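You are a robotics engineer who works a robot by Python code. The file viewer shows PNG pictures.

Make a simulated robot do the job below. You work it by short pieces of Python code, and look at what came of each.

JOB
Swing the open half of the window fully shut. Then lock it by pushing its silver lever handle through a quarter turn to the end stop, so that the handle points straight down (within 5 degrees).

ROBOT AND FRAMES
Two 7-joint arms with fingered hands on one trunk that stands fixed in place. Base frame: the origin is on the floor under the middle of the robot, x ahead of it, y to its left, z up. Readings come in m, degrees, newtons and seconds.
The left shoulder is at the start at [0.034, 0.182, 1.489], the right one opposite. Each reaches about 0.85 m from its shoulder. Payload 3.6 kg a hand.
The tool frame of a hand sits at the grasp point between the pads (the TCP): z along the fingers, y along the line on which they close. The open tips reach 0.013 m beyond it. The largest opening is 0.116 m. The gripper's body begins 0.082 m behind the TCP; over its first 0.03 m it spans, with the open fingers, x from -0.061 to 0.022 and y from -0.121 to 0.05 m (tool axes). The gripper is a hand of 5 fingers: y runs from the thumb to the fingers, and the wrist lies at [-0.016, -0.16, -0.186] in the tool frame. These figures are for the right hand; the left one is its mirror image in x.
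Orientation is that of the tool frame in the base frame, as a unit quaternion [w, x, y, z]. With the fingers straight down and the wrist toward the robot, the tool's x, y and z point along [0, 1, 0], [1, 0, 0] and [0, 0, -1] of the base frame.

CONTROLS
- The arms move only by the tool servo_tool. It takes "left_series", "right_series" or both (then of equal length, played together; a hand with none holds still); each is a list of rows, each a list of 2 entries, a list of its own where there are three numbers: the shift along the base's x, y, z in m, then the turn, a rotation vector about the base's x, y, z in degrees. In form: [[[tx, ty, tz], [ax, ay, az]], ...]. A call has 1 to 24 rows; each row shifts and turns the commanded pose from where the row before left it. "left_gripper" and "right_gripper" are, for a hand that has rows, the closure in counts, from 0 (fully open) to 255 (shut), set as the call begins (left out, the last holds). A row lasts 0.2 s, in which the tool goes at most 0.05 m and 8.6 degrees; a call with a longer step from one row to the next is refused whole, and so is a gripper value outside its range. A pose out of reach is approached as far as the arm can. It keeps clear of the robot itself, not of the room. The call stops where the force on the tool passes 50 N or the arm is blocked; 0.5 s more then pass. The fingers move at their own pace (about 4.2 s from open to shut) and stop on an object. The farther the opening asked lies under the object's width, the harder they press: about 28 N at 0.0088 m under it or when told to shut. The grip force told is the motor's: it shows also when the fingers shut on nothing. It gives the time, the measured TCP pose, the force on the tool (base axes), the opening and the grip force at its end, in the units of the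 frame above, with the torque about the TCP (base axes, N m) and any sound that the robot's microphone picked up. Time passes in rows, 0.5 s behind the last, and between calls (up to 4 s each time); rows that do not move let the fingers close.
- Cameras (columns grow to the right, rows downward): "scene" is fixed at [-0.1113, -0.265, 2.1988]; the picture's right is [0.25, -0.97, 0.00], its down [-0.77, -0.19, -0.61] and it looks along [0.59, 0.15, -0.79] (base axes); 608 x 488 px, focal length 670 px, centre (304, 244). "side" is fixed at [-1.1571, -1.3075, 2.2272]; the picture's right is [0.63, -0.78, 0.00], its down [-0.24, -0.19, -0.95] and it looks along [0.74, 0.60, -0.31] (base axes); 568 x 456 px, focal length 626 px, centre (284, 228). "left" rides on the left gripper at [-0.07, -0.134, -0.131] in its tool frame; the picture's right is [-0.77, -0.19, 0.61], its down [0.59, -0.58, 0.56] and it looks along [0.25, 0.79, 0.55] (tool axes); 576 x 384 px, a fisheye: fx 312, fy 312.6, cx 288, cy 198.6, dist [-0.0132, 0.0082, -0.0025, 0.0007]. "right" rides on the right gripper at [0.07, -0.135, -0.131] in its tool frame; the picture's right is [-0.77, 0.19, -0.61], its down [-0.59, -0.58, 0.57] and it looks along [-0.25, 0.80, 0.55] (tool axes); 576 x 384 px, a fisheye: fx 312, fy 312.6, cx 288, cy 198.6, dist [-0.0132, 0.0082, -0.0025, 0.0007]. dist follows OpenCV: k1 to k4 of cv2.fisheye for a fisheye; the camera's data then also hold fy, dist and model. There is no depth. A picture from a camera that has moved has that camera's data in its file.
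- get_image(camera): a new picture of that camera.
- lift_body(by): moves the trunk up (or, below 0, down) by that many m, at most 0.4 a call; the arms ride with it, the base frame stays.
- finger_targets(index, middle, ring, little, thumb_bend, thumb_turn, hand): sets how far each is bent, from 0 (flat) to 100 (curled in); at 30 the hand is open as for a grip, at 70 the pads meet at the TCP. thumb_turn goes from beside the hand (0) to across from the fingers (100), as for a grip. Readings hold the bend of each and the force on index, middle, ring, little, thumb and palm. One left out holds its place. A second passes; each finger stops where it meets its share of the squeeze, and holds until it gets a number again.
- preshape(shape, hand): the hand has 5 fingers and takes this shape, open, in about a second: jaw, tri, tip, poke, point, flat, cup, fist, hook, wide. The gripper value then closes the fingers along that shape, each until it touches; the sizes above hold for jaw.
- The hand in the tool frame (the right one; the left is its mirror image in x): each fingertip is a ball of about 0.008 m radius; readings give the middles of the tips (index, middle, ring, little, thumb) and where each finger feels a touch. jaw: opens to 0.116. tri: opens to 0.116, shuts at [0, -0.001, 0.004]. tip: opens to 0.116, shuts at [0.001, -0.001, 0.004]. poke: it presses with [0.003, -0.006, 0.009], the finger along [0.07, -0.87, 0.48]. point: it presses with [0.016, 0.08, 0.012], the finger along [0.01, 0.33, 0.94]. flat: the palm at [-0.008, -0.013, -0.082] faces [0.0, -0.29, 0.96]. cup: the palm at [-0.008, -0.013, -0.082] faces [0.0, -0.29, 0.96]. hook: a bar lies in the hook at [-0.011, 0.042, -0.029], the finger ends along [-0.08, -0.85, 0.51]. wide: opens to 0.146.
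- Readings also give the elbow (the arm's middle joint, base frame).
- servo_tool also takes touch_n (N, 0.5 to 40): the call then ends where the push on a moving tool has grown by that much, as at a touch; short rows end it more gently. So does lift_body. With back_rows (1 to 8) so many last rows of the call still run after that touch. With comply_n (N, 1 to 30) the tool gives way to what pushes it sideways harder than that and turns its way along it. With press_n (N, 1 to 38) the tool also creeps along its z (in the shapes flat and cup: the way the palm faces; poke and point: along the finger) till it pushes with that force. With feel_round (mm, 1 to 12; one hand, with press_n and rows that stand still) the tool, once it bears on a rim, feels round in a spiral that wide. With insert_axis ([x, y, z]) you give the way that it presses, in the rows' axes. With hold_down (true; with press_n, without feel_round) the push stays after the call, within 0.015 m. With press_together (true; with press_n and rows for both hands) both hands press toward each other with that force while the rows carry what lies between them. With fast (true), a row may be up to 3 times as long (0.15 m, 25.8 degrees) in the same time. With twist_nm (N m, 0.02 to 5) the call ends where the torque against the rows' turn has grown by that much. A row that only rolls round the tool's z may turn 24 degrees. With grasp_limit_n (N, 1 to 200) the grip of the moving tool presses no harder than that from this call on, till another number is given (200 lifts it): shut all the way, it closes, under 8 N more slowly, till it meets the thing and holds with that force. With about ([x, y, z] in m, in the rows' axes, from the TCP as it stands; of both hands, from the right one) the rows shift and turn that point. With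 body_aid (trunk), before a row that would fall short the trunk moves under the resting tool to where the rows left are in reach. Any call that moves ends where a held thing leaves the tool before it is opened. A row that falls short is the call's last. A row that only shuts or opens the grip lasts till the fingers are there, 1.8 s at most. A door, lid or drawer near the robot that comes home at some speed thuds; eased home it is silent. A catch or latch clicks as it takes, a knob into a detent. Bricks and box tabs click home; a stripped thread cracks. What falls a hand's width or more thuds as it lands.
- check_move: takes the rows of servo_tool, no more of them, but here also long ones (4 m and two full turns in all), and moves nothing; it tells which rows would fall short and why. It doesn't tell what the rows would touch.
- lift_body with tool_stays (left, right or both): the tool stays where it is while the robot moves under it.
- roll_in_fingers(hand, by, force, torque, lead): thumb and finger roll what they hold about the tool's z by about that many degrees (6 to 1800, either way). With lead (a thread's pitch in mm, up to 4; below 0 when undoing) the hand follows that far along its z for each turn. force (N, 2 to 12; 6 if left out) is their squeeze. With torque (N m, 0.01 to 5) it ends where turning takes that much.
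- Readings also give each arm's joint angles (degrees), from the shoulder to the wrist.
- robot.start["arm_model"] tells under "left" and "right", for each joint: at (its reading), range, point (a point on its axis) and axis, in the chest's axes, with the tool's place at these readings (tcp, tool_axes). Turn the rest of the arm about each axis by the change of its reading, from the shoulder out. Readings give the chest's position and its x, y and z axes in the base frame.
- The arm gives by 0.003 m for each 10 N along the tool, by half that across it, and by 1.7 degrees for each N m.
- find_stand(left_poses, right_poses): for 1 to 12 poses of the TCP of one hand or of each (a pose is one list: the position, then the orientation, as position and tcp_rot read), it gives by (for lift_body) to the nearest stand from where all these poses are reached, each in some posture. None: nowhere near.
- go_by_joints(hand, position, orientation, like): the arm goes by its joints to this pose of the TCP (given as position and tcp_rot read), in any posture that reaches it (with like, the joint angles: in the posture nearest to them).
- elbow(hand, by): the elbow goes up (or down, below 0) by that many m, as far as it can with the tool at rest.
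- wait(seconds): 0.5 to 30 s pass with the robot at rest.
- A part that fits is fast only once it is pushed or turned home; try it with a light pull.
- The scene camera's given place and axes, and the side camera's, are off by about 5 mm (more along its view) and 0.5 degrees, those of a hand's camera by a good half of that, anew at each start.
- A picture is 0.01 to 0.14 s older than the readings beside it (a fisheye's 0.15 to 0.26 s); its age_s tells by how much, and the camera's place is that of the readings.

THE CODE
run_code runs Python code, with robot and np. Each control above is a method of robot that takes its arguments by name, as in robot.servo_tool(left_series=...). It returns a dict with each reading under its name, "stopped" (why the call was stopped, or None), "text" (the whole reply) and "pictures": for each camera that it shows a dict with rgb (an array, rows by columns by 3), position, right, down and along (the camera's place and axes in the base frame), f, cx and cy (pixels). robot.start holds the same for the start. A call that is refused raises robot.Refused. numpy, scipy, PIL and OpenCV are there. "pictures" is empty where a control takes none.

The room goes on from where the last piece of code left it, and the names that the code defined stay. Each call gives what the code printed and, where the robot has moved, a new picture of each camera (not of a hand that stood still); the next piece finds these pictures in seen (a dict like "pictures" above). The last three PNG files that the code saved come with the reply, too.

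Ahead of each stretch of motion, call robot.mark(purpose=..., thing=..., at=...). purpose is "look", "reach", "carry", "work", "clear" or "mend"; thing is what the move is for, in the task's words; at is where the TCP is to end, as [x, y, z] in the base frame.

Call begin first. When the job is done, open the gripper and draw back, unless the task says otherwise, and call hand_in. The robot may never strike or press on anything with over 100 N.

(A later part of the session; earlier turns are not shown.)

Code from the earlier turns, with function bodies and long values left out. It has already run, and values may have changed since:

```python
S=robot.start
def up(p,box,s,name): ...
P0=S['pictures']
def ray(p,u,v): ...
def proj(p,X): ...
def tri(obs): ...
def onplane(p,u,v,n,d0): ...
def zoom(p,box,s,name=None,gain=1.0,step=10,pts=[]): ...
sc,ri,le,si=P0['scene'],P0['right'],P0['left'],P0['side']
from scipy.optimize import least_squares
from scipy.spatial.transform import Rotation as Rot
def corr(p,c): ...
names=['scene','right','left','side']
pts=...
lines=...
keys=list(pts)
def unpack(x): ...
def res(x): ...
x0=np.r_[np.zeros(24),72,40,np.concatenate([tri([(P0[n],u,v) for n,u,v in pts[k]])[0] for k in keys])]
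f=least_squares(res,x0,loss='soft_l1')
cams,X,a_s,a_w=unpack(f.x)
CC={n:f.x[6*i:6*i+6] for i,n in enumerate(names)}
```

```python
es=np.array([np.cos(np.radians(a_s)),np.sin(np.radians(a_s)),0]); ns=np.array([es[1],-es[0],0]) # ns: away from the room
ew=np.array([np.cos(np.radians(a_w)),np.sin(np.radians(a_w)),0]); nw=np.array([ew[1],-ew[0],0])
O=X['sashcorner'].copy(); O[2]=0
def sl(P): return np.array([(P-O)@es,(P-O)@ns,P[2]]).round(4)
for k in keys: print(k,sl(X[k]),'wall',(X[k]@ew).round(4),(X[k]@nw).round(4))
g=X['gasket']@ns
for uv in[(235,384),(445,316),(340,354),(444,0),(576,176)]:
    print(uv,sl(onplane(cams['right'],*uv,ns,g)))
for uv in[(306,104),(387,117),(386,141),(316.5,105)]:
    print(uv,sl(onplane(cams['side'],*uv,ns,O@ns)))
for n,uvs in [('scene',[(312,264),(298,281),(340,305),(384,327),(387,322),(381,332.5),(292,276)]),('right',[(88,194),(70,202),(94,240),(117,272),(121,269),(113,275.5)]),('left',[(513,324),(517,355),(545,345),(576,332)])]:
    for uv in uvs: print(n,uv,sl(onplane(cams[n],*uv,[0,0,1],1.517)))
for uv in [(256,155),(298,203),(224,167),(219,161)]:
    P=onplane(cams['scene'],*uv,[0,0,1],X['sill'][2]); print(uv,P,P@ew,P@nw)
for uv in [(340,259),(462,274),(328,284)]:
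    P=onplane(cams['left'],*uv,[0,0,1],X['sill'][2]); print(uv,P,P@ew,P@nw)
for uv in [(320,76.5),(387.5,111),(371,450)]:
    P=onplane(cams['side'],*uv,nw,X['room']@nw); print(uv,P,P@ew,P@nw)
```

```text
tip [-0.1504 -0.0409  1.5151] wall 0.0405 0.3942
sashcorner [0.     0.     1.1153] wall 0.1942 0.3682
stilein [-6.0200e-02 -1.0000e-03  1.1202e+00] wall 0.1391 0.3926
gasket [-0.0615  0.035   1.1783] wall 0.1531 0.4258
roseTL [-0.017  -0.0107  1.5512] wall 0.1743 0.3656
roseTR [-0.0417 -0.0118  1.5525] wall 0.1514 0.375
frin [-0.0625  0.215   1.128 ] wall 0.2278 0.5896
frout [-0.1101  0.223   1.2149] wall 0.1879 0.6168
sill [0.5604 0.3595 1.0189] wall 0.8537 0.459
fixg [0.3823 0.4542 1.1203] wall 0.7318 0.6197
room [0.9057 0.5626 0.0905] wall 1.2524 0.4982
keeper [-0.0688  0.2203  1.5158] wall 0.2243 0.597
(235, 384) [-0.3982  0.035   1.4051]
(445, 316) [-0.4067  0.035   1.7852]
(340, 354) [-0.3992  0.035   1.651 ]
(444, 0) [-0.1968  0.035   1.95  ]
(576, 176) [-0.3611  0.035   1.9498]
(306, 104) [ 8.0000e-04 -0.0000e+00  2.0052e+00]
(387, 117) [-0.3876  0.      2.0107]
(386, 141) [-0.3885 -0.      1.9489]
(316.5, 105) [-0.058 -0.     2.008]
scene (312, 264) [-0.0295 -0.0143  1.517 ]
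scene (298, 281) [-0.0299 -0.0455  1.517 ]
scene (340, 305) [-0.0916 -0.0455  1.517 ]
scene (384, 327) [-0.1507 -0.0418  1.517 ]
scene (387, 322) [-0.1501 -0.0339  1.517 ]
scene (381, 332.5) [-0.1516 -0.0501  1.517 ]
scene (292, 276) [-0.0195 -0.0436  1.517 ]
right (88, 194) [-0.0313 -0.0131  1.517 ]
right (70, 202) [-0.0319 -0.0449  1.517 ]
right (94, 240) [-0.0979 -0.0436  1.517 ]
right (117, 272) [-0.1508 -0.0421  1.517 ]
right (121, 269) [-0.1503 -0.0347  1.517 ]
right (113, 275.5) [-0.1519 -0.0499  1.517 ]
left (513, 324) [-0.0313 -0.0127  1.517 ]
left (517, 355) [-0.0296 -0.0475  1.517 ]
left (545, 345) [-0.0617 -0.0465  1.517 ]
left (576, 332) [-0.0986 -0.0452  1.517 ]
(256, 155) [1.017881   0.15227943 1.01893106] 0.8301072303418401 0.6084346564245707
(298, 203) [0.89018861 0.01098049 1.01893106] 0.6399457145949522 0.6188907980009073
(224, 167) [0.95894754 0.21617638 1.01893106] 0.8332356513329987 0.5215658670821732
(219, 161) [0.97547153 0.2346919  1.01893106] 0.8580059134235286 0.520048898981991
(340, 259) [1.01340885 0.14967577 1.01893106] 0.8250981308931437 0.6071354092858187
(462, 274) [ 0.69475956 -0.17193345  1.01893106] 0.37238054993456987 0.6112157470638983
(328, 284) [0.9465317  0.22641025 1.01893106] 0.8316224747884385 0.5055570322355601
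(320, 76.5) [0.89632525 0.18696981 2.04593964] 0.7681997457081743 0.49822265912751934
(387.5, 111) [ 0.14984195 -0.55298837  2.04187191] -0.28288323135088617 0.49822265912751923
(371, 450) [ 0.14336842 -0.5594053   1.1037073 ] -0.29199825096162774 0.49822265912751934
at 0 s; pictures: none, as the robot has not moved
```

```python
UP=np.array([0,0,1.])
H=O-0.461*es
def Rq(q): return Rot.from_quat([q[1],q[2],q[3],q[0]])
def qR(R): q=R.as_quat(); return [q[3],q[0],q[1],q[2]]
fd=np.array([-0.01,0.33,0.94]); fd/=np.linalg.norm(fd)
tipT=np.array([-0.016,0.08,0.012])-0.008*fd   # ball centre (estimate)
def orient(d,phi):
    d=d/np.linalg.norm(d); left=np.cross(UP,d); left/=np.linalg.norm(left); u=np.cross(d,left)
    b=np.cos(np.radians(phi))*u-np.sin(np.radians(phi))*left
    bt=np.cross(fd,[1,0,0]); bt/=np.linalg.norm(bt)
    A=np.c_[d,b,np.cross(d,b)]; B=np.c_[fd,bt,np.cross(fd,bt)]
    return Rot.from_matrix(A@B.T)
def sash(ang,r,n,z):
    e=np.array([np.cos(np.radians(ang)),np.sin(np.radians(ang)),0]); nn=np.array([e[1],-e[0],0])
    return H+r*e+n*nn+z*UP
def rows_of(poses,p0,R0):
    out=[];p=np.array(p0);R=R0
    for q,Q in poses:
        out.append([(q-p).tolist(),np.degrees((Q*R.inv()).as_rotvec()).tolist()]); p,R=q,Q
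    return out
p0=np.array(S['left_position']);R0=Rq(S['left_tcp_rot'])
def approach(R1,tip1,N=20):
    t0=p0+R0.apply(tipT); rv=(R1*R0.inv()).as_rotvec()
    c1=t0+np.array([-0.06,0.03,-0.04]); c2=tip1-0.075*nw+np.array([0.01,0.03,0.01])
    ps=[]
    for i in range(1,N+1):
        u=i/N; s=0.5*u+0.5*(3*u*u-2*u**3)
        t=(1-s)**3*t0+3*(1-s)**2*s*c1+3*(1-s)*s*s*c2+s**3*tip1
        R=Rot.from_rotvec(rv*s)*R0
        ps.append((t-R.apply(tipT),R))
    return ps
for phi in (20,35,50):
    R1=orient(nw,phi); print('phi',phi,np.degrees((R1*R0.inv()).magnitude()))
    ps=approach(R1,sash(a_s,0.431,-0.028,1.60))
    rows=rows_of(ps,p0,R0)
    print(robot.check_move(left_series=rows)['text'])
    print([ (p+R.apply([0.016,-0.16,-0.186])).round(2).tolist() for p,R in ps[::3]])
    seq=ps[1::2]+[(sash(a,0.431,-0.008,1.60)-R1.apply(tipT),R1) for a in (a_s,60,52,a_w)]
    for th in (-25,0,22,45,68,90):
        R=orient(nw,phi+max(th,0)*0.5); t=sash(a_w,0.431+0.095*np.cos(np.radians(th-11)),-0.025,1.517-0.095*np.sin(np.radians(th-11)))
        seq.append((t-R.apply(tipT),R))
    print(robot.check_move(left_series=rows_of(seq,p0,R0))['text'])
```

```text
phi 20 90.54724629510852
left hand would fall short: row 10, 11, 12, 13, 14, 15, 16, 17, 18, 19, 20 (row 10: the arm would meet the robot's body; short by 0.013 m and 4.0 degrees; the last pose is in reach with the trunk moved by -0.1 m; with body_aid the robot looks for a place from which the rows are in reach)
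left fingertips at the last pose, as now bent (base frame): [[0.365, -0.134, 1.593], [0.377, -0.121, 1.599], [0.386, -0.106, 1.607], [0.381, -0.084, 1.619], [0.369, -0.066, 1.478]]
[[0.26, -0.01, 1.92], [0.21, 0.03, 1.86], [0.17, 0.07, 1.77], [0.13, 0.11, 1.67], [0.14, 0.12, 1.57], [0.17, 0.12, 1.51], [0.22, 0.1, 1.47]]
left hand would fall short: row 5, 6, 7, 8, 9, 10, 11, 12, 13, 14 (row 5: the arm would meet the robot's body; short by 0.015 m and 5.0 degrees; another posture of the arm reaches the last pose; with body_aid the robot looks for a place from which the rows are in reach)
left fingertips at the last pose, as now bent (base frame): [[0.544, -0.212, 1.426], [0.549, -0.206, 1.444], [0.55, -0.199, 1.46], [0.537, -0.185, 1.478], [0.595, -0.098, 1.381]]
phi 35 98.68054568852845
left hand would fall short: row 10, 11, 12, 13, 14, 15, 16, 17, 18, 20 (row 10: joint 4 at its end (1 is at the shoulder); short by 0.007 m and 3.0 degrees; the last pose is in reach with the trunk moved by -0.05 m; with body_aid the robot looks for a place from which the rows are in reach)
left fingertips at the last pose, as now bent (base frame): [[0.366, -0.133, 1.596], [0.377, -0.122, 1.606], [0.383, -0.109, 1.618], [0.376, -0.089, 1.633], [0.39, -0.046, 1.498]]
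[[0.26, -0.01, 1.92], [0.21, 0.03, 1.85], [0.17, 0.08, 1.77], [0.14, 0.11, 1.67], [0.15, 0.13, 1.58], [0.19, 0.14, 1.52], [0.25, 0.13, 1.49]]
left hand would fall short: row 5, 6, 7, 8, 9, 10, 11, 12, 13 (row 5: joint 4 at its end (1 is at the shoulder); short by 0.008 m and 3.0 degrees; another posture of the arm reaches the last pose; with body_aid the robot looks for a place from which the rows are in reach)
left fingertips at the last pose, as now bent (base frame): [[0.543, -0.213, 1.429], [0.545, -0.21, 1.448], [0.543, -0.206, 1.466], [0.527, -0.195, 1.483], [0.6, -0.093, 1.416]]
phi 50 107.93268544234351
left hand would fall short: row 10, 11, 12, 13, 14, 15, 16, 17, 19 (row 10: joint 4 at its end (1 is at the shoulder); short by 0.007 m and 3.0 degrees; another posture of the arm reaches the last pose; with body_aid the robot looks for a place from which the rows are in reach)
left fingertips at the last pose, as now bent (base frame): [[0.366, -0.133, 1.599], [0.375, -0.124, 1.614], [0.379, -0.113, 1.628], [0.369, -0.096, 1.645], [0.407, -0.029, 1.525]]
[[0.26, -0.01, 1.92], [0.21, 0.03, 1.85], [0.17, 0.08, 1.77], [0.14, 0.12, 1.67], [0.16, 0.15, 1.59], [0.21, 0.15, 1.54], [0.26, 0.14, 1.52]]
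left hand would fall short: row 5, 6, 7, 8, 9, 10, 11, 12, 13 (row 5: joint 4 at its end (1 is at the shoulder); short by 0.007 m and 3.0 degrees; another posture of the arm reaches the last pose; with body_aid the robot looks for a place from which the rows are in reach)
left fingertips at the last pose, as now bent (base frame): [[0.542, -0.214, 1.432], [0.541, -0.215, 1.451], [0.535, -0.214, 1.469], [0.516, -0.206, 1.484], [0.598, -0.095, 1.452]]
at 0 s; pictures: scene, side
```

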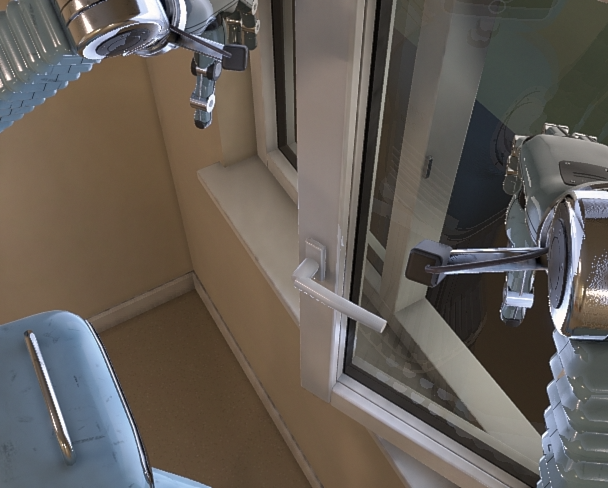

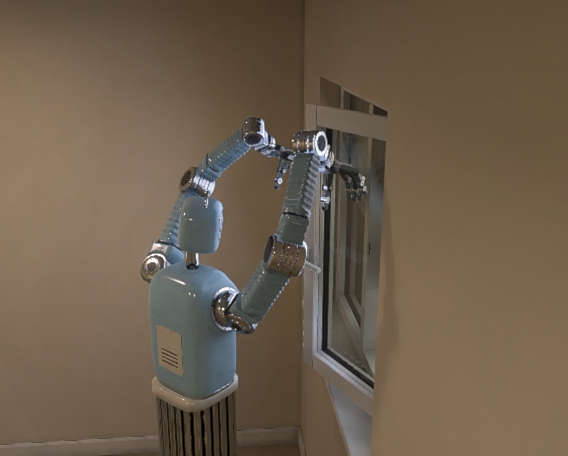

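```python
def ypr(y,p,phi):
    y,p=np.radians([y,p]); return orient(np.array([np.cos(y)*np.cos(p),np.sin(y)*np.cos(p),np.sin(p)]),phi)
a0=least_squares(lambda a:(ypr(*a)*R0.inv()).as_rotvec(),[0,-70,0]).x; print(a0)
WR=np.array([0.016,-0.16,-0.186]); SH=np.array([0.034,0.182,1.489])
def approach(a1,tip1,N=18):
    t0=p0+R0.apply(tipT)
    c1=t0+np.array([-0.06,0.0,-0.04]); c2=tip1+np.array([-0.025,0.075,0.025])
    ps=[]
    for i in range(1,N+1):
        u=i/N; s=0.4*u+0.6*(3*u*u-2*u**3)
        t=(1-s)**3*t0+3*(1-s)**2*s*c1+3*(1-s)*s*s*c2+s**3*tip1
        w=np.array([1-(1-s)**1.4,s**1.3,1-(1-s)**1.4])
        R=ypr(*(a0+(np.array(a1)-a0)*w))
        ps.append((t-R.apply(tipT),R))
    return ps
for a1,phi in (((-48,-18,50),40),((-45,-20,45),30)):
    ps=approach(a1,sash(a_s,0.431,-0.028,1.60))
    rows=rows_of(ps,p0,R0)
    print(max(np.linalg.norm(r[0]) for r in rows),max(np.linalg.norm(r[1]) for r in rows))
    print(robot.check_move(left_series=rows)['text'])
    for p,R in ps[1::2]: print((p+R.apply(WR)).round(2),np.linalg.norm(p+R.apply(WR)-SH).round(3),'tip',sl(p+R.apply(tipT)),'cam',sl(p+R.apply([-0.07,-0.134,-0.131])),'knuckle',sl(p+R.apply([-0.016,0.04,-0.1])))
    seq=ps[1::2]
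    for s in (0,.25,.5,.75,1):
        R=ypr(*(np.array(a1)*(1-s)+s*np.array([a_w-90,0,phi])))
        seq.append((sash(a_s+(a_w-a_s)*s,0.431,-0.008,1.60)-R.apply(tipT),R))
    for th in (-25,0,22,45,68,90):
        R=orient(nw,phi+max(th,0)*0.5); t=sash(a_w,0.431-0.095*np.cos(np.radians(th-11)),-0.025,1.517-0.095*np.sin(np.radians(th-11)))
        seq.append((t-R.apply(tipT),R))
    print(robot.check_move(left_series=rows_of(seq,p0,R0))['text'])
```

```text
[ -1.97435052 -70.72584017  -1.89056235]
0.015264823795306687 8.42080314930247
every row is in reach
left fingertips at the last pose, as now bent (base frame): [[0.367, -0.133, 1.6], [0.379, -0.128, 1.614], [0.386, -0.121, 1.63], [0.381, -0.108, 1.651], [0.398, -0.016, 1.544]]
[0.26 0.01 1.91] 0.511 tip [0.106  0.0666 1.7293] cam [ 0.0054 -0.1315  1.858 ] knuckle [0.095  0.0282 1.8327]
[0.25 0.06 1.89] 0.469 tip [0.0973 0.0477 1.7154] cam [ 0.0357 -0.1745  1.8285] knuckle [0.0897 0.0019 1.8162]
[0.23 0.1  1.85] 0.42 tip [0.0839 0.0232 1.6966] cam [ 0.0737 -0.2172  1.7863] knuckle [ 0.082  -0.0327  1.7924]
[0.23 0.14 1.8 ] 0.372 tip [ 0.0659 -0.0028  1.6745] cam [ 0.1122 -0.2481  1.7347] knuckle [ 0.0728 -0.0697  1.7627]
[0.23 0.17 1.75] 0.332 tip [ 0.0445 -0.0248  1.6519] cam [ 0.1429 -0.2604  1.6797] knuckle [ 0.0624 -0.1018  1.7298]
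[0.24 0.18 1.7 ] 0.302 tip [ 0.0217 -0.0383  1.6316] cam [ 0.1605 -0.2543  1.6272] knuckle [ 0.0511 -0.1228  1.6972]
[0.26 0.18 1.66] 0.284 tip [-0.     -0.0412  1.6158] cam [ 0.1646 -0.2354  1.5821] knuckle [ 0.0392 -0.1307  1.6685]
[0.28 0.16 1.63] 0.278 tip [-0.018  -0.0358  1.6055] cam [ 0.1592 -0.2124  1.5476] knuckle [ 0.0278 -0.1281  1.6465]
[0.28 0.15 1.6 ] 0.277 tip [-0.03  -0.028  1.6  ] cam [ 0.1502 -0.1951  1.5256] knuckle [ 0.0188 -0.122   1.633 ]
every row is in reach
left fingertips at the last pose, as now bent (base frame): [[0.517, -0.239, 1.43], [0.518, -0.237, 1.449], [0.515, -0.234, 1.467], [0.498, -0.224, 1.483], [0.575, -0.118, 1.428]]
0.01584043152400432 7.813462663546698
every row is in reach
left fingertips at the last pose, as now bent (base frame): [[0.366, -0.132, 1.599], [0.378, -0.126, 1.612], [0.387, -0.118, 1.626], [0.382, -0.104, 1.648], [0.383, -0.016, 1.537]]
[0.26 0.01 1.91] 0.512 tip [0.106  0.0666 1.7293] cam [ 0.0034 -0.1302  1.8583] knuckle [0.0948 0.0283 1.8328]
[0.24 0.05 1.89] 0.47 tip [0.0973 0.0477 1.7154] cam [ 0.0302 -0.1723  1.8295] knuckle [0.0892 0.0023 1.8163]
[0.23 0.09 1.85] 0.42 tip [0.0839 0.0232 1.6966] cam [ 0.0636 -0.2159  1.7881] knuckle [ 0.0809 -0.032   1.7928]
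[0.22 0.13 1.8 ] 0.369 tip [ 0.0659 -0.0028  1.6745] cam [ 0.0975 -0.2498  1.7372] knuckle [ 0.0707 -0.0688  1.7635]
[0.22 0.16 1.75] 0.323 tip [ 0.0445 -0.0248  1.6519] cam [ 0.1249 -0.2668  1.6824] knuckle [ 0.0592 -0.1011  1.7311]
[0.23 0.17 1.7 ] 0.288 tip [ 0.0217 -0.0383  1.6316] cam [ 0.141  -0.2656  1.6298] knuckle [ 0.0469 -0.1226  1.6992]
[0.24 0.17 1.66] 0.267 tip [-0.     -0.0412  1.6158] cam [ 0.1451 -0.2507  1.5843] knuckle [ 0.0342 -0.1311  1.6712]
[0.25 0.16 1.62] 0.258 tip [-0.018  -0.0358  1.6055] cam [ 0.1402 -0.2302  1.5496] knuckle [ 0.0224 -0.1291  1.6498]
[0.26 0.15 1.6 ] 0.256 tip [-0.03  -0.028  1.6  ] cam [ 0.1316 -0.2139  1.5275] knuckle [ 0.0132 -0.1233  1.6367]
every row is in reach
left fingertips at the last pose, as now bent (base frame): [[0.518, -0.238, 1.428], [0.521, -0.234, 1.447], [0.52, -0.229, 1.464], [0.505, -0.217, 1.481], [0.574, -0.119, 1.404]]
at 0 s; pictures: scene, side
```

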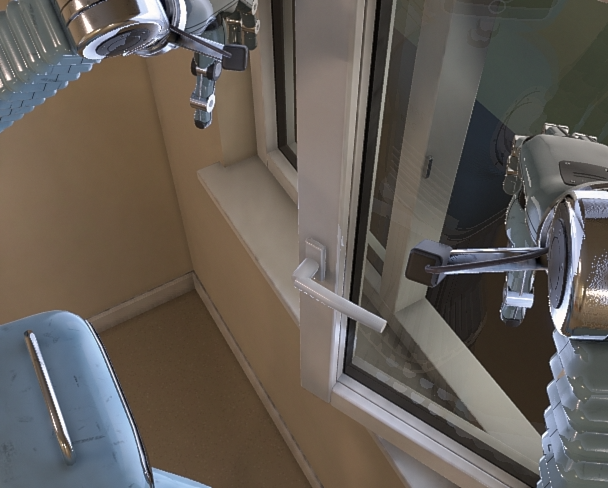

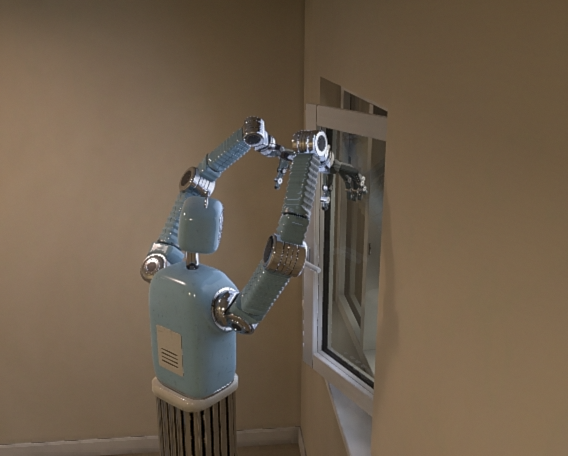

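```python
a1=np.array([-48,-18,50.])
ps=approach(a1,sash(a_s,0.431,-0.028,1.60))
robot.mark(purpose="reach",thing="open half of the window",at=ps[-1][0].tolist())
r=robot.preshape(shape="point",hand="left"); print(r['text'])
r=robot.servo_tool(left_series=rows_of(ps,p0,R0)); print(r['text'])
cmd=ps[-1]
def state(r):
    p=np.array(r['left_position']);R=Rq(r['left_tcp_rot']); return p,R,p+R.apply(np.array(r['left_fingertips']))
p,R,T=state(r); print([sl(t) for t in T])
```

```text
time_s: 1.6
left_position: [0.4313, -0.0323, 1.7421]
left_tcp_rot: [0.0, 0.706, 0.708, -0.002]
left_wrist_force: [0.4, -1.2, -0.7]
left_moment: [0.02, 0.03, -0.03]
left_finger_gap: 0.0002
left_grasp_force: 0.0
left_shape: point
left_bend: [21.0, 96.0, 98.0, 97.0, 97.0, 85.0]
left_finger forces: [0.0, 0.0, 0.0, 0.1, 0.1, 0.0]
left_fingertips: [[-0.0158, 0.0811, 0.0006], [0.0093, -0.0273, -0.0472], [0.0258, -0.0312, -0.0564], [0.0378, -0.0323, -0.0606], [-0.02, 0.031, -0.0366]]
left_joint angles: [138.5, 37.9, -59.2, 64.8, 84.3, -109.3, 57.0]
left_elbow: [0.2247, 0.1956, 1.7421]
right_position: [0.2597, -0.3461, 1.7667]
right_tcp_rot: [0.0, 0.707, 0.707, 0.0]
right_wrist_force: [-0.8, 0.7, 0.0]
right_moment: [-0.02, -0.01, 0.0]
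right_finger_gap: 0.116
right_grasp_force: 0.1
right_shape: jaw
right_bend: [30.0, 30.0, 30.0, 30.0, 30.0, 98.0]
right_finger forces: [0.1, 0.1, 0.1, 0.0, 0.0, 0.0]
right_fingertips: [[0.0088, 0.0656, 0.0042], [-0.01, 0.0663, 0.0047], [-0.028, 0.0659, 0.0002], [-0.0439, 0.0658, -0.02], [0.0007, -0.068, 0.0037]]
right_joint angles: [28.7, 140.0, 24.3, 68.7, -49.8, 101.5, -170.5]
right_elbow: [-0.0326, -0.3882, 1.6956]
trunk travel left (down, up): [-0.648, 0.115]
chest position: [0.001, 0.0002, 1.4566]
chest axes: [[1.0, 0.0, -0.0034], [0.0, 1.0, 0.0003], [0.0034, -0.0003, 1.0]]
time_s: 5.7
left_position: [0.3821, -0.0728, 1.5766]
left_tcp_rot: [0.269, 0.861, 0.017, 0.431]
left_wrist_force: [1.0, -0.8, -0.8]
left_moment: [0.0, 0.01, 0.02]
left_finger_gap: 0.0002
left_grasp_force: 0.0
left_shape: point
left_bend: [23.0, 100.0, 100.0, 100.0, 100.0, 88.0]
left_finger forces: [0.0, 0.0, 0.0, 0.1, 0.0, 0.1]
left_fingertips: [[-0.0154, 0.0771, 0.004], [0.0098, -0.0265, -0.0535], [0.0263, -0.0325, -0.0604], [0.0365, -0.0322, -0.0659], [-0.0177, 0.03, -0.037]]
left_joint angles: [69.1, 63.6, -29.6, 135.6, 68.3, -30.0, -5.9]
left_elbow: [0.2585, 0.414, 1.4752]
right_position: [0.26, -0.3458, 1.7664]
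right_tcp_rot: [0.0, 0.707, 0.707, 0.0]
right_wrist_force: [0.4, -0.1, 0.6]
right_moment: [0.01, -0.02, -0.04]
right_finger_gap: 0.116
right_grasp_force: 0.1
right_shape: jaw
right_bend: [30.0, 30.0, 30.0, 30.0, 30.0, 98.0]
right_finger forces: [0.0, 0.0, 0.0, 0.1, 0.0, 0.0]
right_fingertips: [[0.0088, 0.0656, 0.0042], [-0.01, 0.0663, 0.0047], [-0.028, 0.0659, 0.0002], [-0.0439, 0.0658, -0.02], [0.0007, -0.068, 0.0037]]
right_joint angles: [28.9, 139.9, 24.3, 69.1, -49.9, 101.4, -170.3]
right_elbow: [-0.029, -0.3896, 1.6973]
left joints allow a turn about the tool's z of: [0.0, -10.0]
trunk travel left (down, up): [-0.648, 0.115]
chest position: [0.0014, 0.0003, 1.4571]
chest axes: [[1.0, 0.0, -0.0036], [0.0, 1.0, 0.0002], [0.0036, -0.0002, 1.0]]
[array([-0.0315, -0.0281,  1.6002]), array([ 0.0796, -0.0762,  1.597 ]), array([ 0.0936, -0.0746,  1.6096]), array([ 0.0989, -0.0742,  1.6198]), array([ 0.015 , -0.0696,  1.5959])]
at 6 s; pictures: scene, left, side
```

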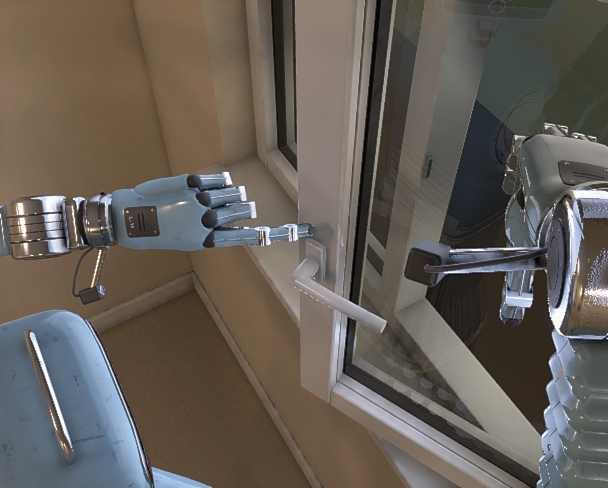

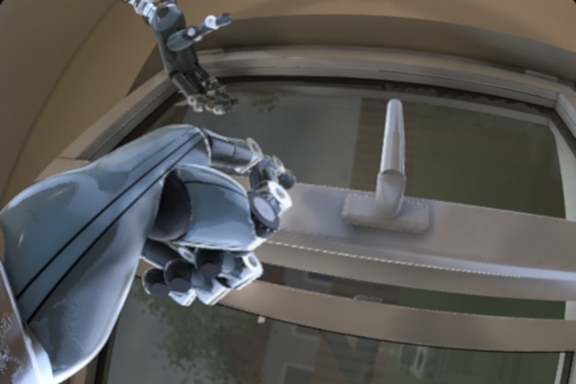

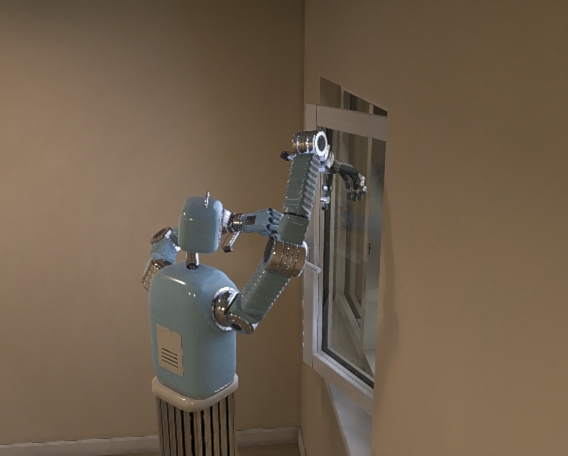

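```python
P1=dict(seen)
tipT=np.array([-0.0154,0.0771,0.004])
def model(ang,th=0):
    c,s=np.cos(np.radians(th)),np.sin(np.radians(th))
    return [sash(ang,0.431-q*c,-0.045,1.517-q*s) for q in (0,0.06,0.121)]+[sash(ang,0.431+a,-0.011,1.517+b) for a in(-.013,.013) for b in(-.035,.035)]+[sash(ang,0.461,0,z) for z in(1.4,1.5,1.6)]+[sash(ang,0,0,z) for z in(1.2,1.5,1.8)]
zoom(P1['left'],(230,30,576,330),3,'a.png',1.4,20,model(a_s)+[T[0],X['keeper']])
zoom(corr(P1['scene'],CC['scene']),(240,190,420,350),5,'b.png',1.4,20,model(a_s)+[T[0]])
```

```text
at 6 s; pictures: a.png, b.png
```

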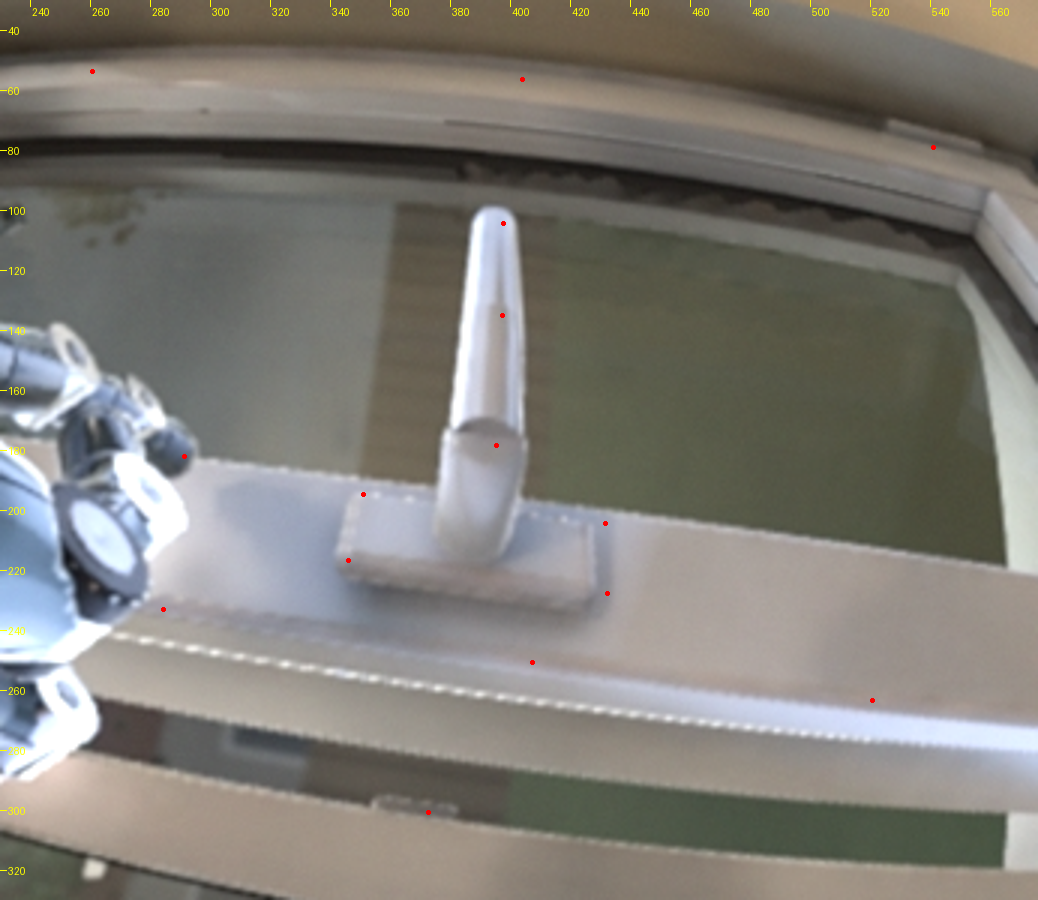

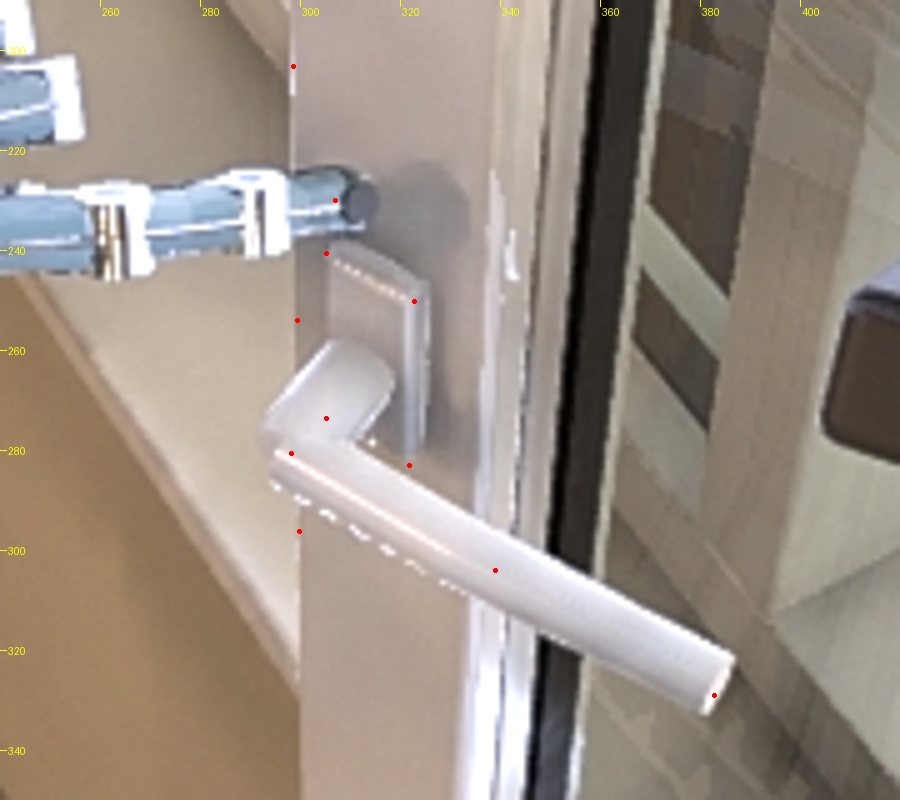

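```python
def go(ps,**kw):
    global cmd,r
    r=robot.servo_tool(left_series=rows_of(ps,*cmd),**kw)
    p,R,T=state(r)
    cmd=ps[-1] if not r['stopped'] else (p,R)
    brief(r)
    return r
def wl(P): return np.array([(P-H)@ew,(P-H)@nw,P[2]]).round(4)
def brief(r):
    print('\n'.join(l for l in r['text'].split('\n') if not l.startswith(('right_','chest','trunk','left_shape','left_finger_gap'))))
    p,R,T=state(r); F=np.array(r['left_wrist_force'])
    print('stopped',r['stopped'],'| tip(wall)',wl(T[0]),'F(ew,nw,z)',np.round([F@ew,F@nw,F[2]],1))
a2=np.array([a_w-90,0,40.])
N=20; L0=0.02; L1=0.431*np.radians(a_s-a_w-3); ps=[]
for i in range(1,N+1):
    u=i/N; s=0.35*u+0.65*(3*u*u-2*u**3); d=s*(L0+L1)
    t=sash(a_s,0.431,-0.028+d,1.60) if d<L0 else sash(a_s-np.degrees((d-L0)/0.431),0.431,-0.008,1.60)
    R=ypr(*(a1+(a2-a1)*s)); ps.append((t-R.apply(tipT),R))
R2=ps[-1][1]
chk=robot.check_move(left_series=rows_of(ps,*cmd))['text']; print(chk)
if chk.startswith('every'):
    robot.mark(purpose="work",thing="open half of the window",at=(sash(a_w,0.431,-0.008,1.60)-R2.apply(tipT)).tolist())
    go(ps)
```

```text
every row is in reach
left fingertips at the last pose, as now bent (base frame): [[0.519, -0.233, 1.6], [0.506, -0.121, 1.556], [0.511, -0.105, 1.564], [0.512, -0.096, 1.573], [0.494, -0.182, 1.575]]
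time_s: 10.2
left_position: [0.5405, -0.1719, 1.5555]
left_tcp_rot: [0.397, 0.782, 0.112, 0.467]
left_wrist_force: [-0.7, 1.0, -0.5]
left_moment: [0.0, -0.03, -0.03]
left_grasp_force: 0.2
left_bend: [23.0, 100.0, 100.0, 100.0, 100.0, 88.0]
left_finger forces: [0.5, 0.0, 0.1, 0.0, 0.0, 0.1]
left_fingertips: [[-0.0154, 0.0771, 0.004], [0.0098, -0.0265, -0.0535], [0.0263, -0.0325, -0.0604], [0.0365, -0.0322, -0.0659], [-0.0177, 0.03, -0.037]]
left_touch: [[-0.0158, 0.0805, 0.0107], -, -, -, -]
left_joint angles: [61.1, 27.9, -36.7, 103.4, 36.3, -11.6, -12.9]
left_elbow: [0.322, 0.2683, 1.3531]
left joints allow a turn about the tool's z of: [150.0, -30.0]
stopped None | tip(wall) [ 0.4296 -0.0298  1.6006] F(ew,nw,z) [ 0.2 -1.2 -0.5]
at 10 s; pictures: scene, left, side
```

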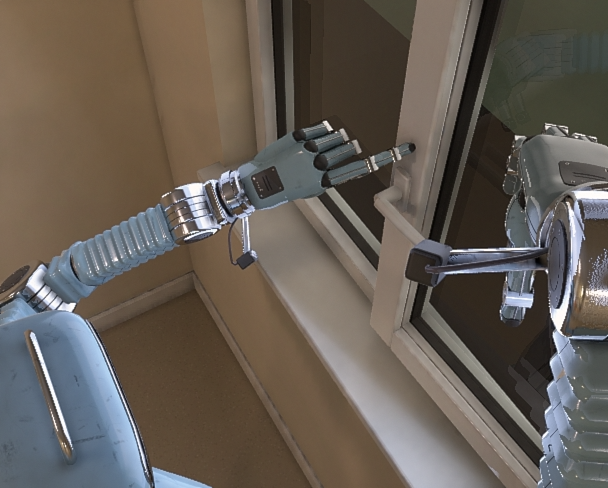

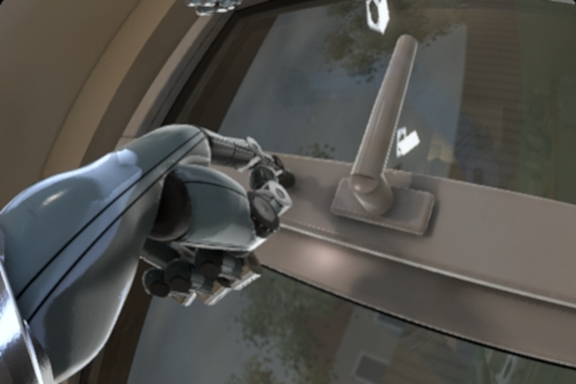

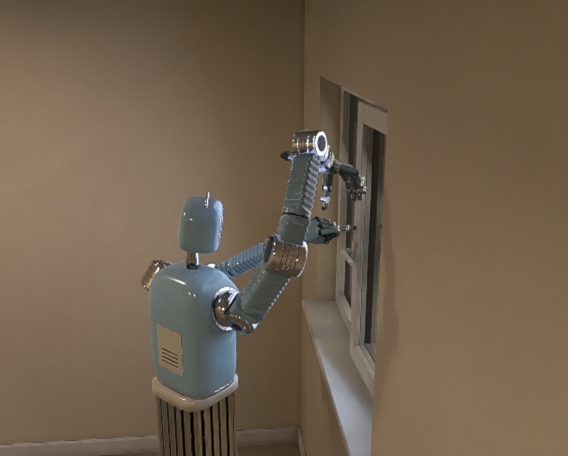

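```python
P2=dict(seen); P2['right']=robot.get_image(camera='right')['pictures']['right']
q=cmd[0]
ps=[(q+nw*0.002*i,R2) for i in range(1,18)]
go(ps,touch_n=10)
P3={'right':robot.get_image(camera='right')['pictures']['right']}
zoom(P3['right'],(120,90,300,290),5,'a.png',1.5,20,model(a_w))
```

```text
time_s: 14.0
left_position: [0.5575, -0.1891, 1.5557]
left_tcp_rot: [0.401, 0.782, 0.107, 0.465]
left_wrist_force: [-1.5, 2.4, -1.4]
left_moment: [-0.05, -0.06, -0.15]
left_grasp_force: 0.1
left_bend: [23.0, 100.0, 100.0, 100.0, 100.0, 88.0]
left_finger forces: [3.0, 0.1, 0.1, 0.0, 0.0, 0.0]
left_fingertips: [[-0.0154, 0.076, 0.0034], [0.0098, -0.0265, -0.0535], [0.0263, -0.0325, -0.0604], [0.0365, -0.0322, -0.0659], [-0.0177, 0.03, -0.037]]
left_touch: [[-0.0147, 0.0828, 0.009], -, -, -, -]
left_joint angles: [64.9, 26.8, -40.0, 96.8, 37.5, -7.0, -13.0]
left_elbow: [0.3308, 0.2538, 1.3673]
left joints allow a turn about the tool's z of: [140.0, -30.0]
stopped in row 16 (left hand): the force on the tool changed by as much as was asked; the commanded pose now lies on the row's line, as far along as the tool got
stopped stopped in row 16 (left hand): the force on the tool changed by as much as was asked; the commanded pose now lies on the row's line, as far along as the tool got | tip(wall) [ 0.4297 -0.0075  1.6002] F(ew,nw,z) [ 0.6 -2.8 -1.4]
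at 14 s; pictures: scene, left, side, a.png
```

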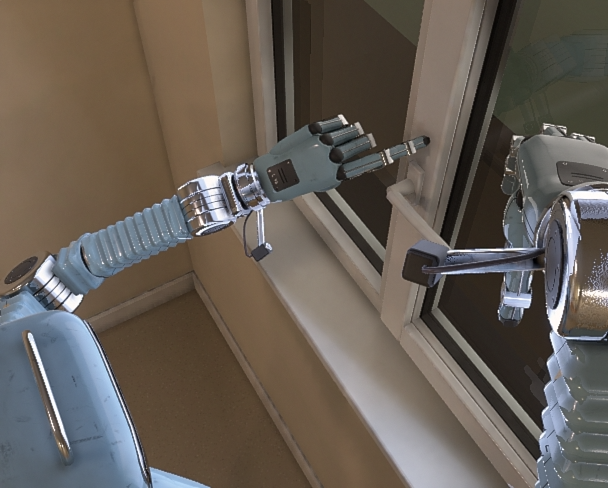

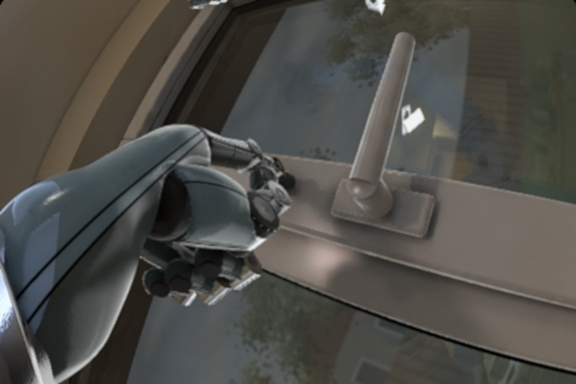

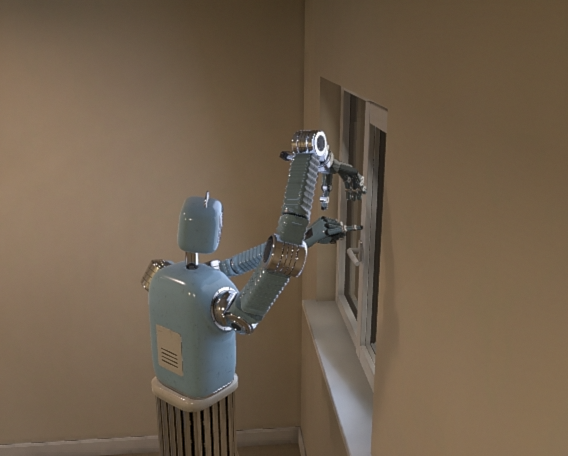

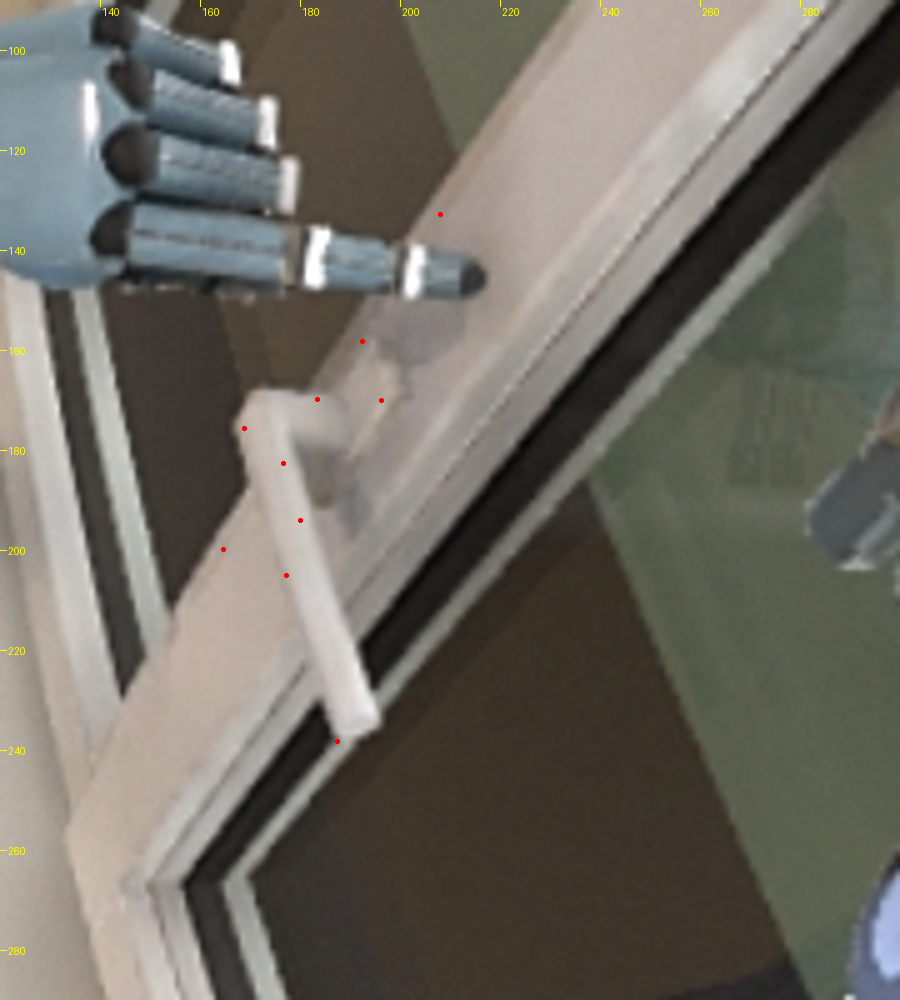

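```python
P3.update({k:seen[k] for k in('scene','left','side')})
print(r['text'])
zoom(corr(P3['scene'],CC['scene']),(340,120,560,488),3,'a.png',1.8,20,model(a_w))
zoom(P3['left'],(230,10,576,384),3,'b.png',1.6,20,model(a_w))
zoom(corr(P3['side'],CC['side']),(300,70,400,420),4,'c.png',1.8,20,model(a_w))
```

```text
time_s: 14.0
left_position: [0.5575, -0.1891, 1.5557]
left_tcp_rot: [0.401, 0.782, 0.107, 0.465]
left_wrist_force: [-1.5, 2.4, -1.4]
left_moment: [-0.05, -0.06, -0.15]
left_finger_gap: 0.1079
left_grasp_force: 0.1
left_shape: point
left_bend: [23.0, 100.0, 100.0, 100.0, 100.0, 88.0]
left_finger forces: [3.0, 0.1, 0.1, 0.0, 0.0, 0.0]
left_fingertips: [[-0.0154, 0.076, 0.0034], [0.0098, -0.0265, -0.0535], [0.0263, -0.0325, -0.0604], [0.0365, -0.0322, -0.0659], [-0.0177, 0.03, -0.037]]
left_touch: [[-0.0147, 0.0828, 0.009], -, -, -, -]
left_joint angles: [64.9, 26.8, -40.0, 96.8, 37.5, -7.0, -13.0]
left_elbow: [0.3308, 0.2538, 1.3673]
right_position: [0.2588, -0.3444, 1.7669]
right_tcp_rot: [0.0, 0.707, 0.707, 0.0]
right_wrist_force: [0.1, -0.2, -0.3]
right_moment: [-0.02, 0.01, -0.01]
right_finger_gap: 0.116
right_grasp_force: 0.1
right_shape: jaw
right_bend: [30.0, 30.0, 30.0, 30.0, 30.0, 98.0]
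right_finger forces: [0.0, 0.0, 0.0, 0.0, 0.1, 0.0]
right_fingertips: [[0.0088, 0.0656, 0.0042], [-0.01, 0.0663, 0.0047], [-0.028, 0.0659, 0.0002], [-0.0439, 0.0658, -0.02], [0.0007, -0.068, 0.0037]]
right_joint angles: [28.9, 139.8, 24.3, 69.0, -49.9, 101.4, -170.3]
right_elbow: [-0.029, -0.3896, 1.6973]
left joints allow a turn about the tool's z of: [140.0, -30.0]
trunk travel left (down, up): [-0.648, 0.114]
chest position: [0.0018, 0.0001, 1.457]
chest axes: [[1.0, -0.0001, -0.003], [0.0001, 1.0, -0.0005], [0.003, 0.0005, 1.0]]
stopped in row 16 (left hand): the force on the tool changed by as much as was asked; the commanded pose now lies on the row's line, as far along as the tool got
at 14 s; pictures: a.png, b.png, c.png
```

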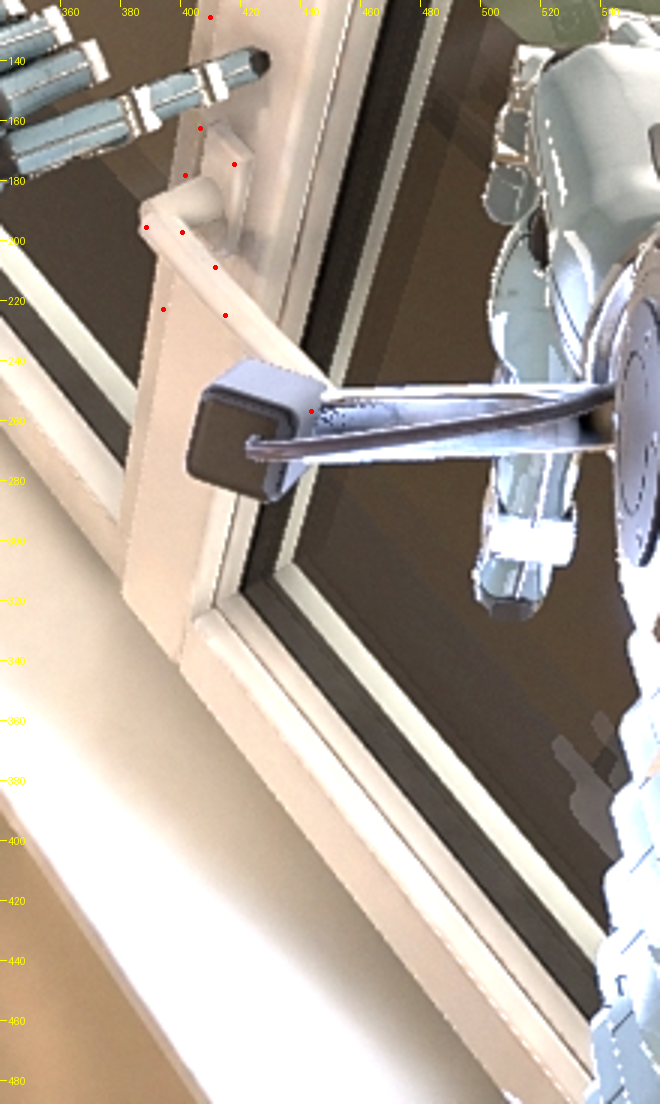

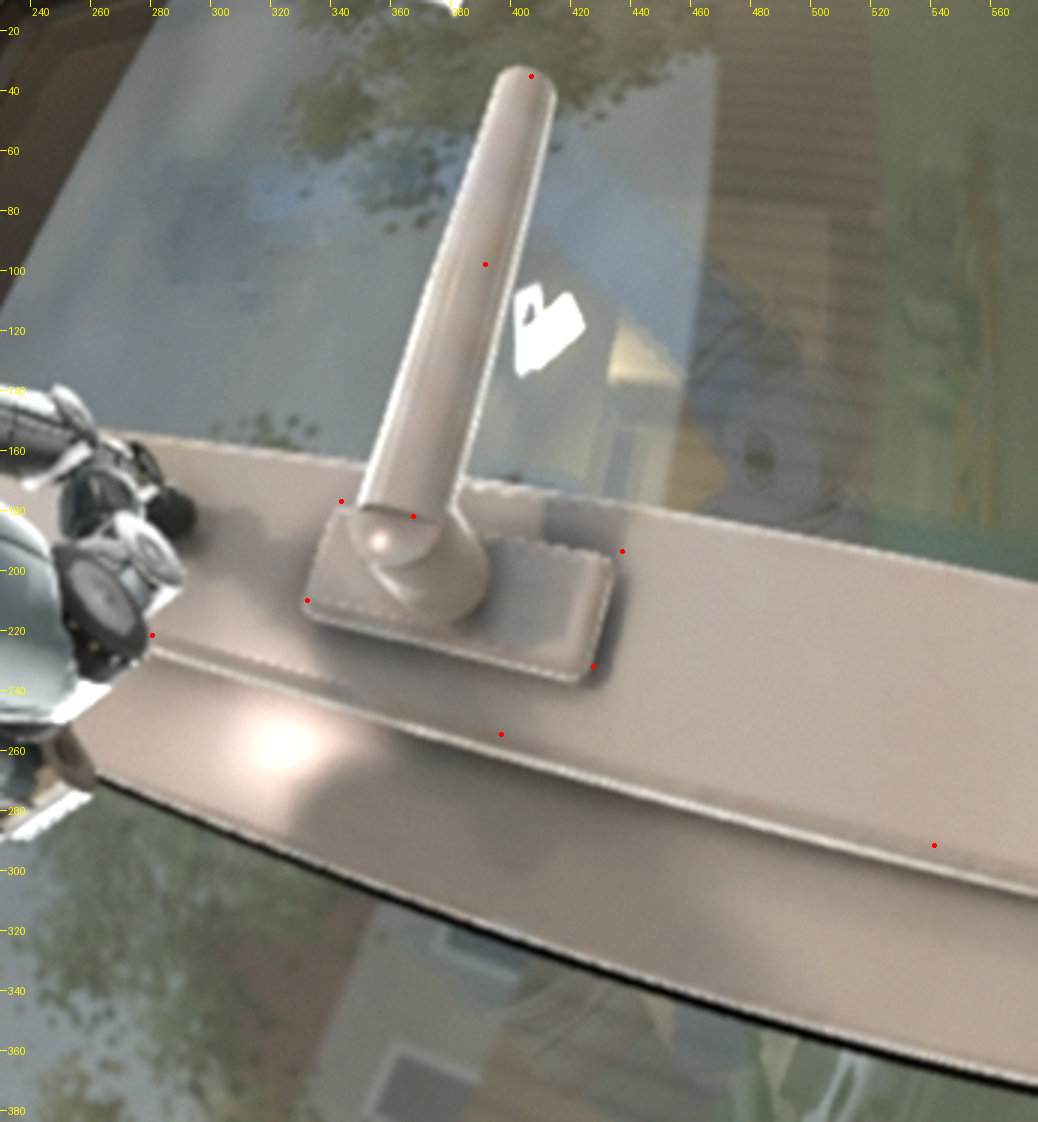

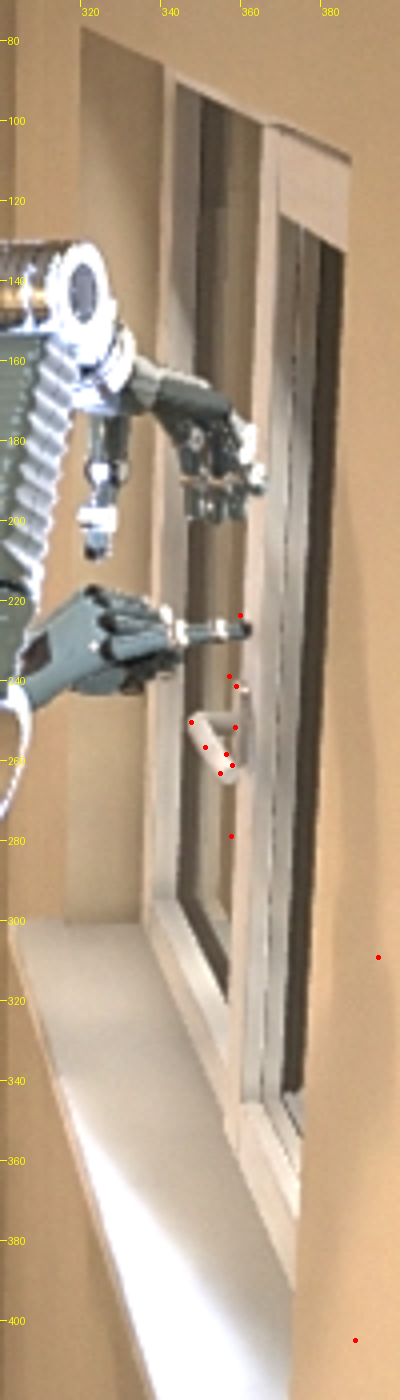

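```python
from scipy.ndimage import map_coordinates,gaussian_filter
def edge(p,a,b,w=3,n=60,sign=0):
    g=gaussian_filter(p['rgb'].astype(float).mean(2),0.7); a=np.array(a,float);b=np.array(b,float)
    t=(b-a)/np.linalg.norm(b-a); nn=np.array([-t[1],t[0]]); o=np.linspace(-w,w,int(20*w)+1); out=[]
    for s in np.linspace(0,1,n):
        c=a+s*(b-a); Q=c+o[:,None]*nn-0.5
        v=map_coordinates(g,[Q[:,1],Q[:,0]],order=3,mode='nearest'); d=np.gradient(v)
        out.append(c+nn*o[np.argmax(np.abs(d) if sign==0 else sign*d)])
    return np.array(out)
def hdir(cam,E,z):
    Q=np.array([onplane(cam,u,v,UP,z) for u,v in E]); a=(Q-H)@ew; b=(Q-H)@nw
    k=least_squares(lambda c:c[0]*a+c[1]-b,[0,0],loss='soft_l1',f_scale=0.0005).x
    return round(-np.degrees(np.arctan(k[0])),2),round(k[1],4),np.std(k[0]*a+k[1]-b).round(4)
cs=cams['scene']
print('sash gasket now',hdir(cs,edge(P3['scene'],(424,323),(533,455)),1.178))
print('sash gasket prev',hdir(cs,edge(P2['scene'],(414,329),(533,462)),1.178))
print('sash gasket start',hdir(cs,edge(sc,(350,377),(525,483)),1.178))
print('frame outer',hdir(cs,edge(sc,(430,303),(536,429)),1.128))
print('frame inner',hdir(cs,edge(sc,(400,320),(484,428)),1.128))
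print('fixed gasket',hdir(cs,edge(P3['scene'],(330,211),(378,271)),1.12))
c3={'scene':corr(P3['scene'],CC['scene']),'side':corr(P3['side'],CC['side']),'right':corr(P3['right'],CC['right']),'left':P3['left']}
for nm,ob in {'hub':[('scene',392,193),('right',172,173),('left',364,184),('side',349,250)],'tip':[('right',191,235),('left',405,38),('side',357,263)]}.items():
    Q,e=tri([(c3[n],u,v) for n,u,v in ob]); print(nm,wl(Q),e)
Q,e=tri([(c3[n],u,v) for n,u,v in [('scene',424.5,140.5),('right',213,145),('left',286,180),('side',360.5,227)]]);print('finger',wl(Q),e)
```

```text
sash gasket now (np.float64(0.02), np.float64(0.0395), np.float64(0.0001))
sash gasket prev (np.float64(2.97), np.float64(0.0391), np.float64(0.0001))
sash gasket start (np.float64(25.02), np.float64(0.0392), np.float64(0.0001))
frame outer (np.float64(0.03), np.float64(0.0993), np.float64(0.0001))
frame inner (np.float64(0.03), np.float64(0.0258), np.float64(0.0006))
fixed gasket (np.float64(-0.0), np.float64(0.058), np.float64(0.0001))
hub [ 0.4309 -0.0411  1.52  ] [[-0.4, 0.3], [0.2, 0.0], [1.2, -0.0], [0.0, -0.3]]
tip [ 0.3094 -0.0404  1.5196] [[0.1, 0.9], [0.5, 1.4], [-0.3, -0.3]]
finger [ 0.4258 -0.0056  1.6035] [[-1.1, 0.8], [-0.4, -0.1], [2.9, -0.5], [0.2, -0.9]]
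at 14 s; pictures: none, as the robot has not moved
```

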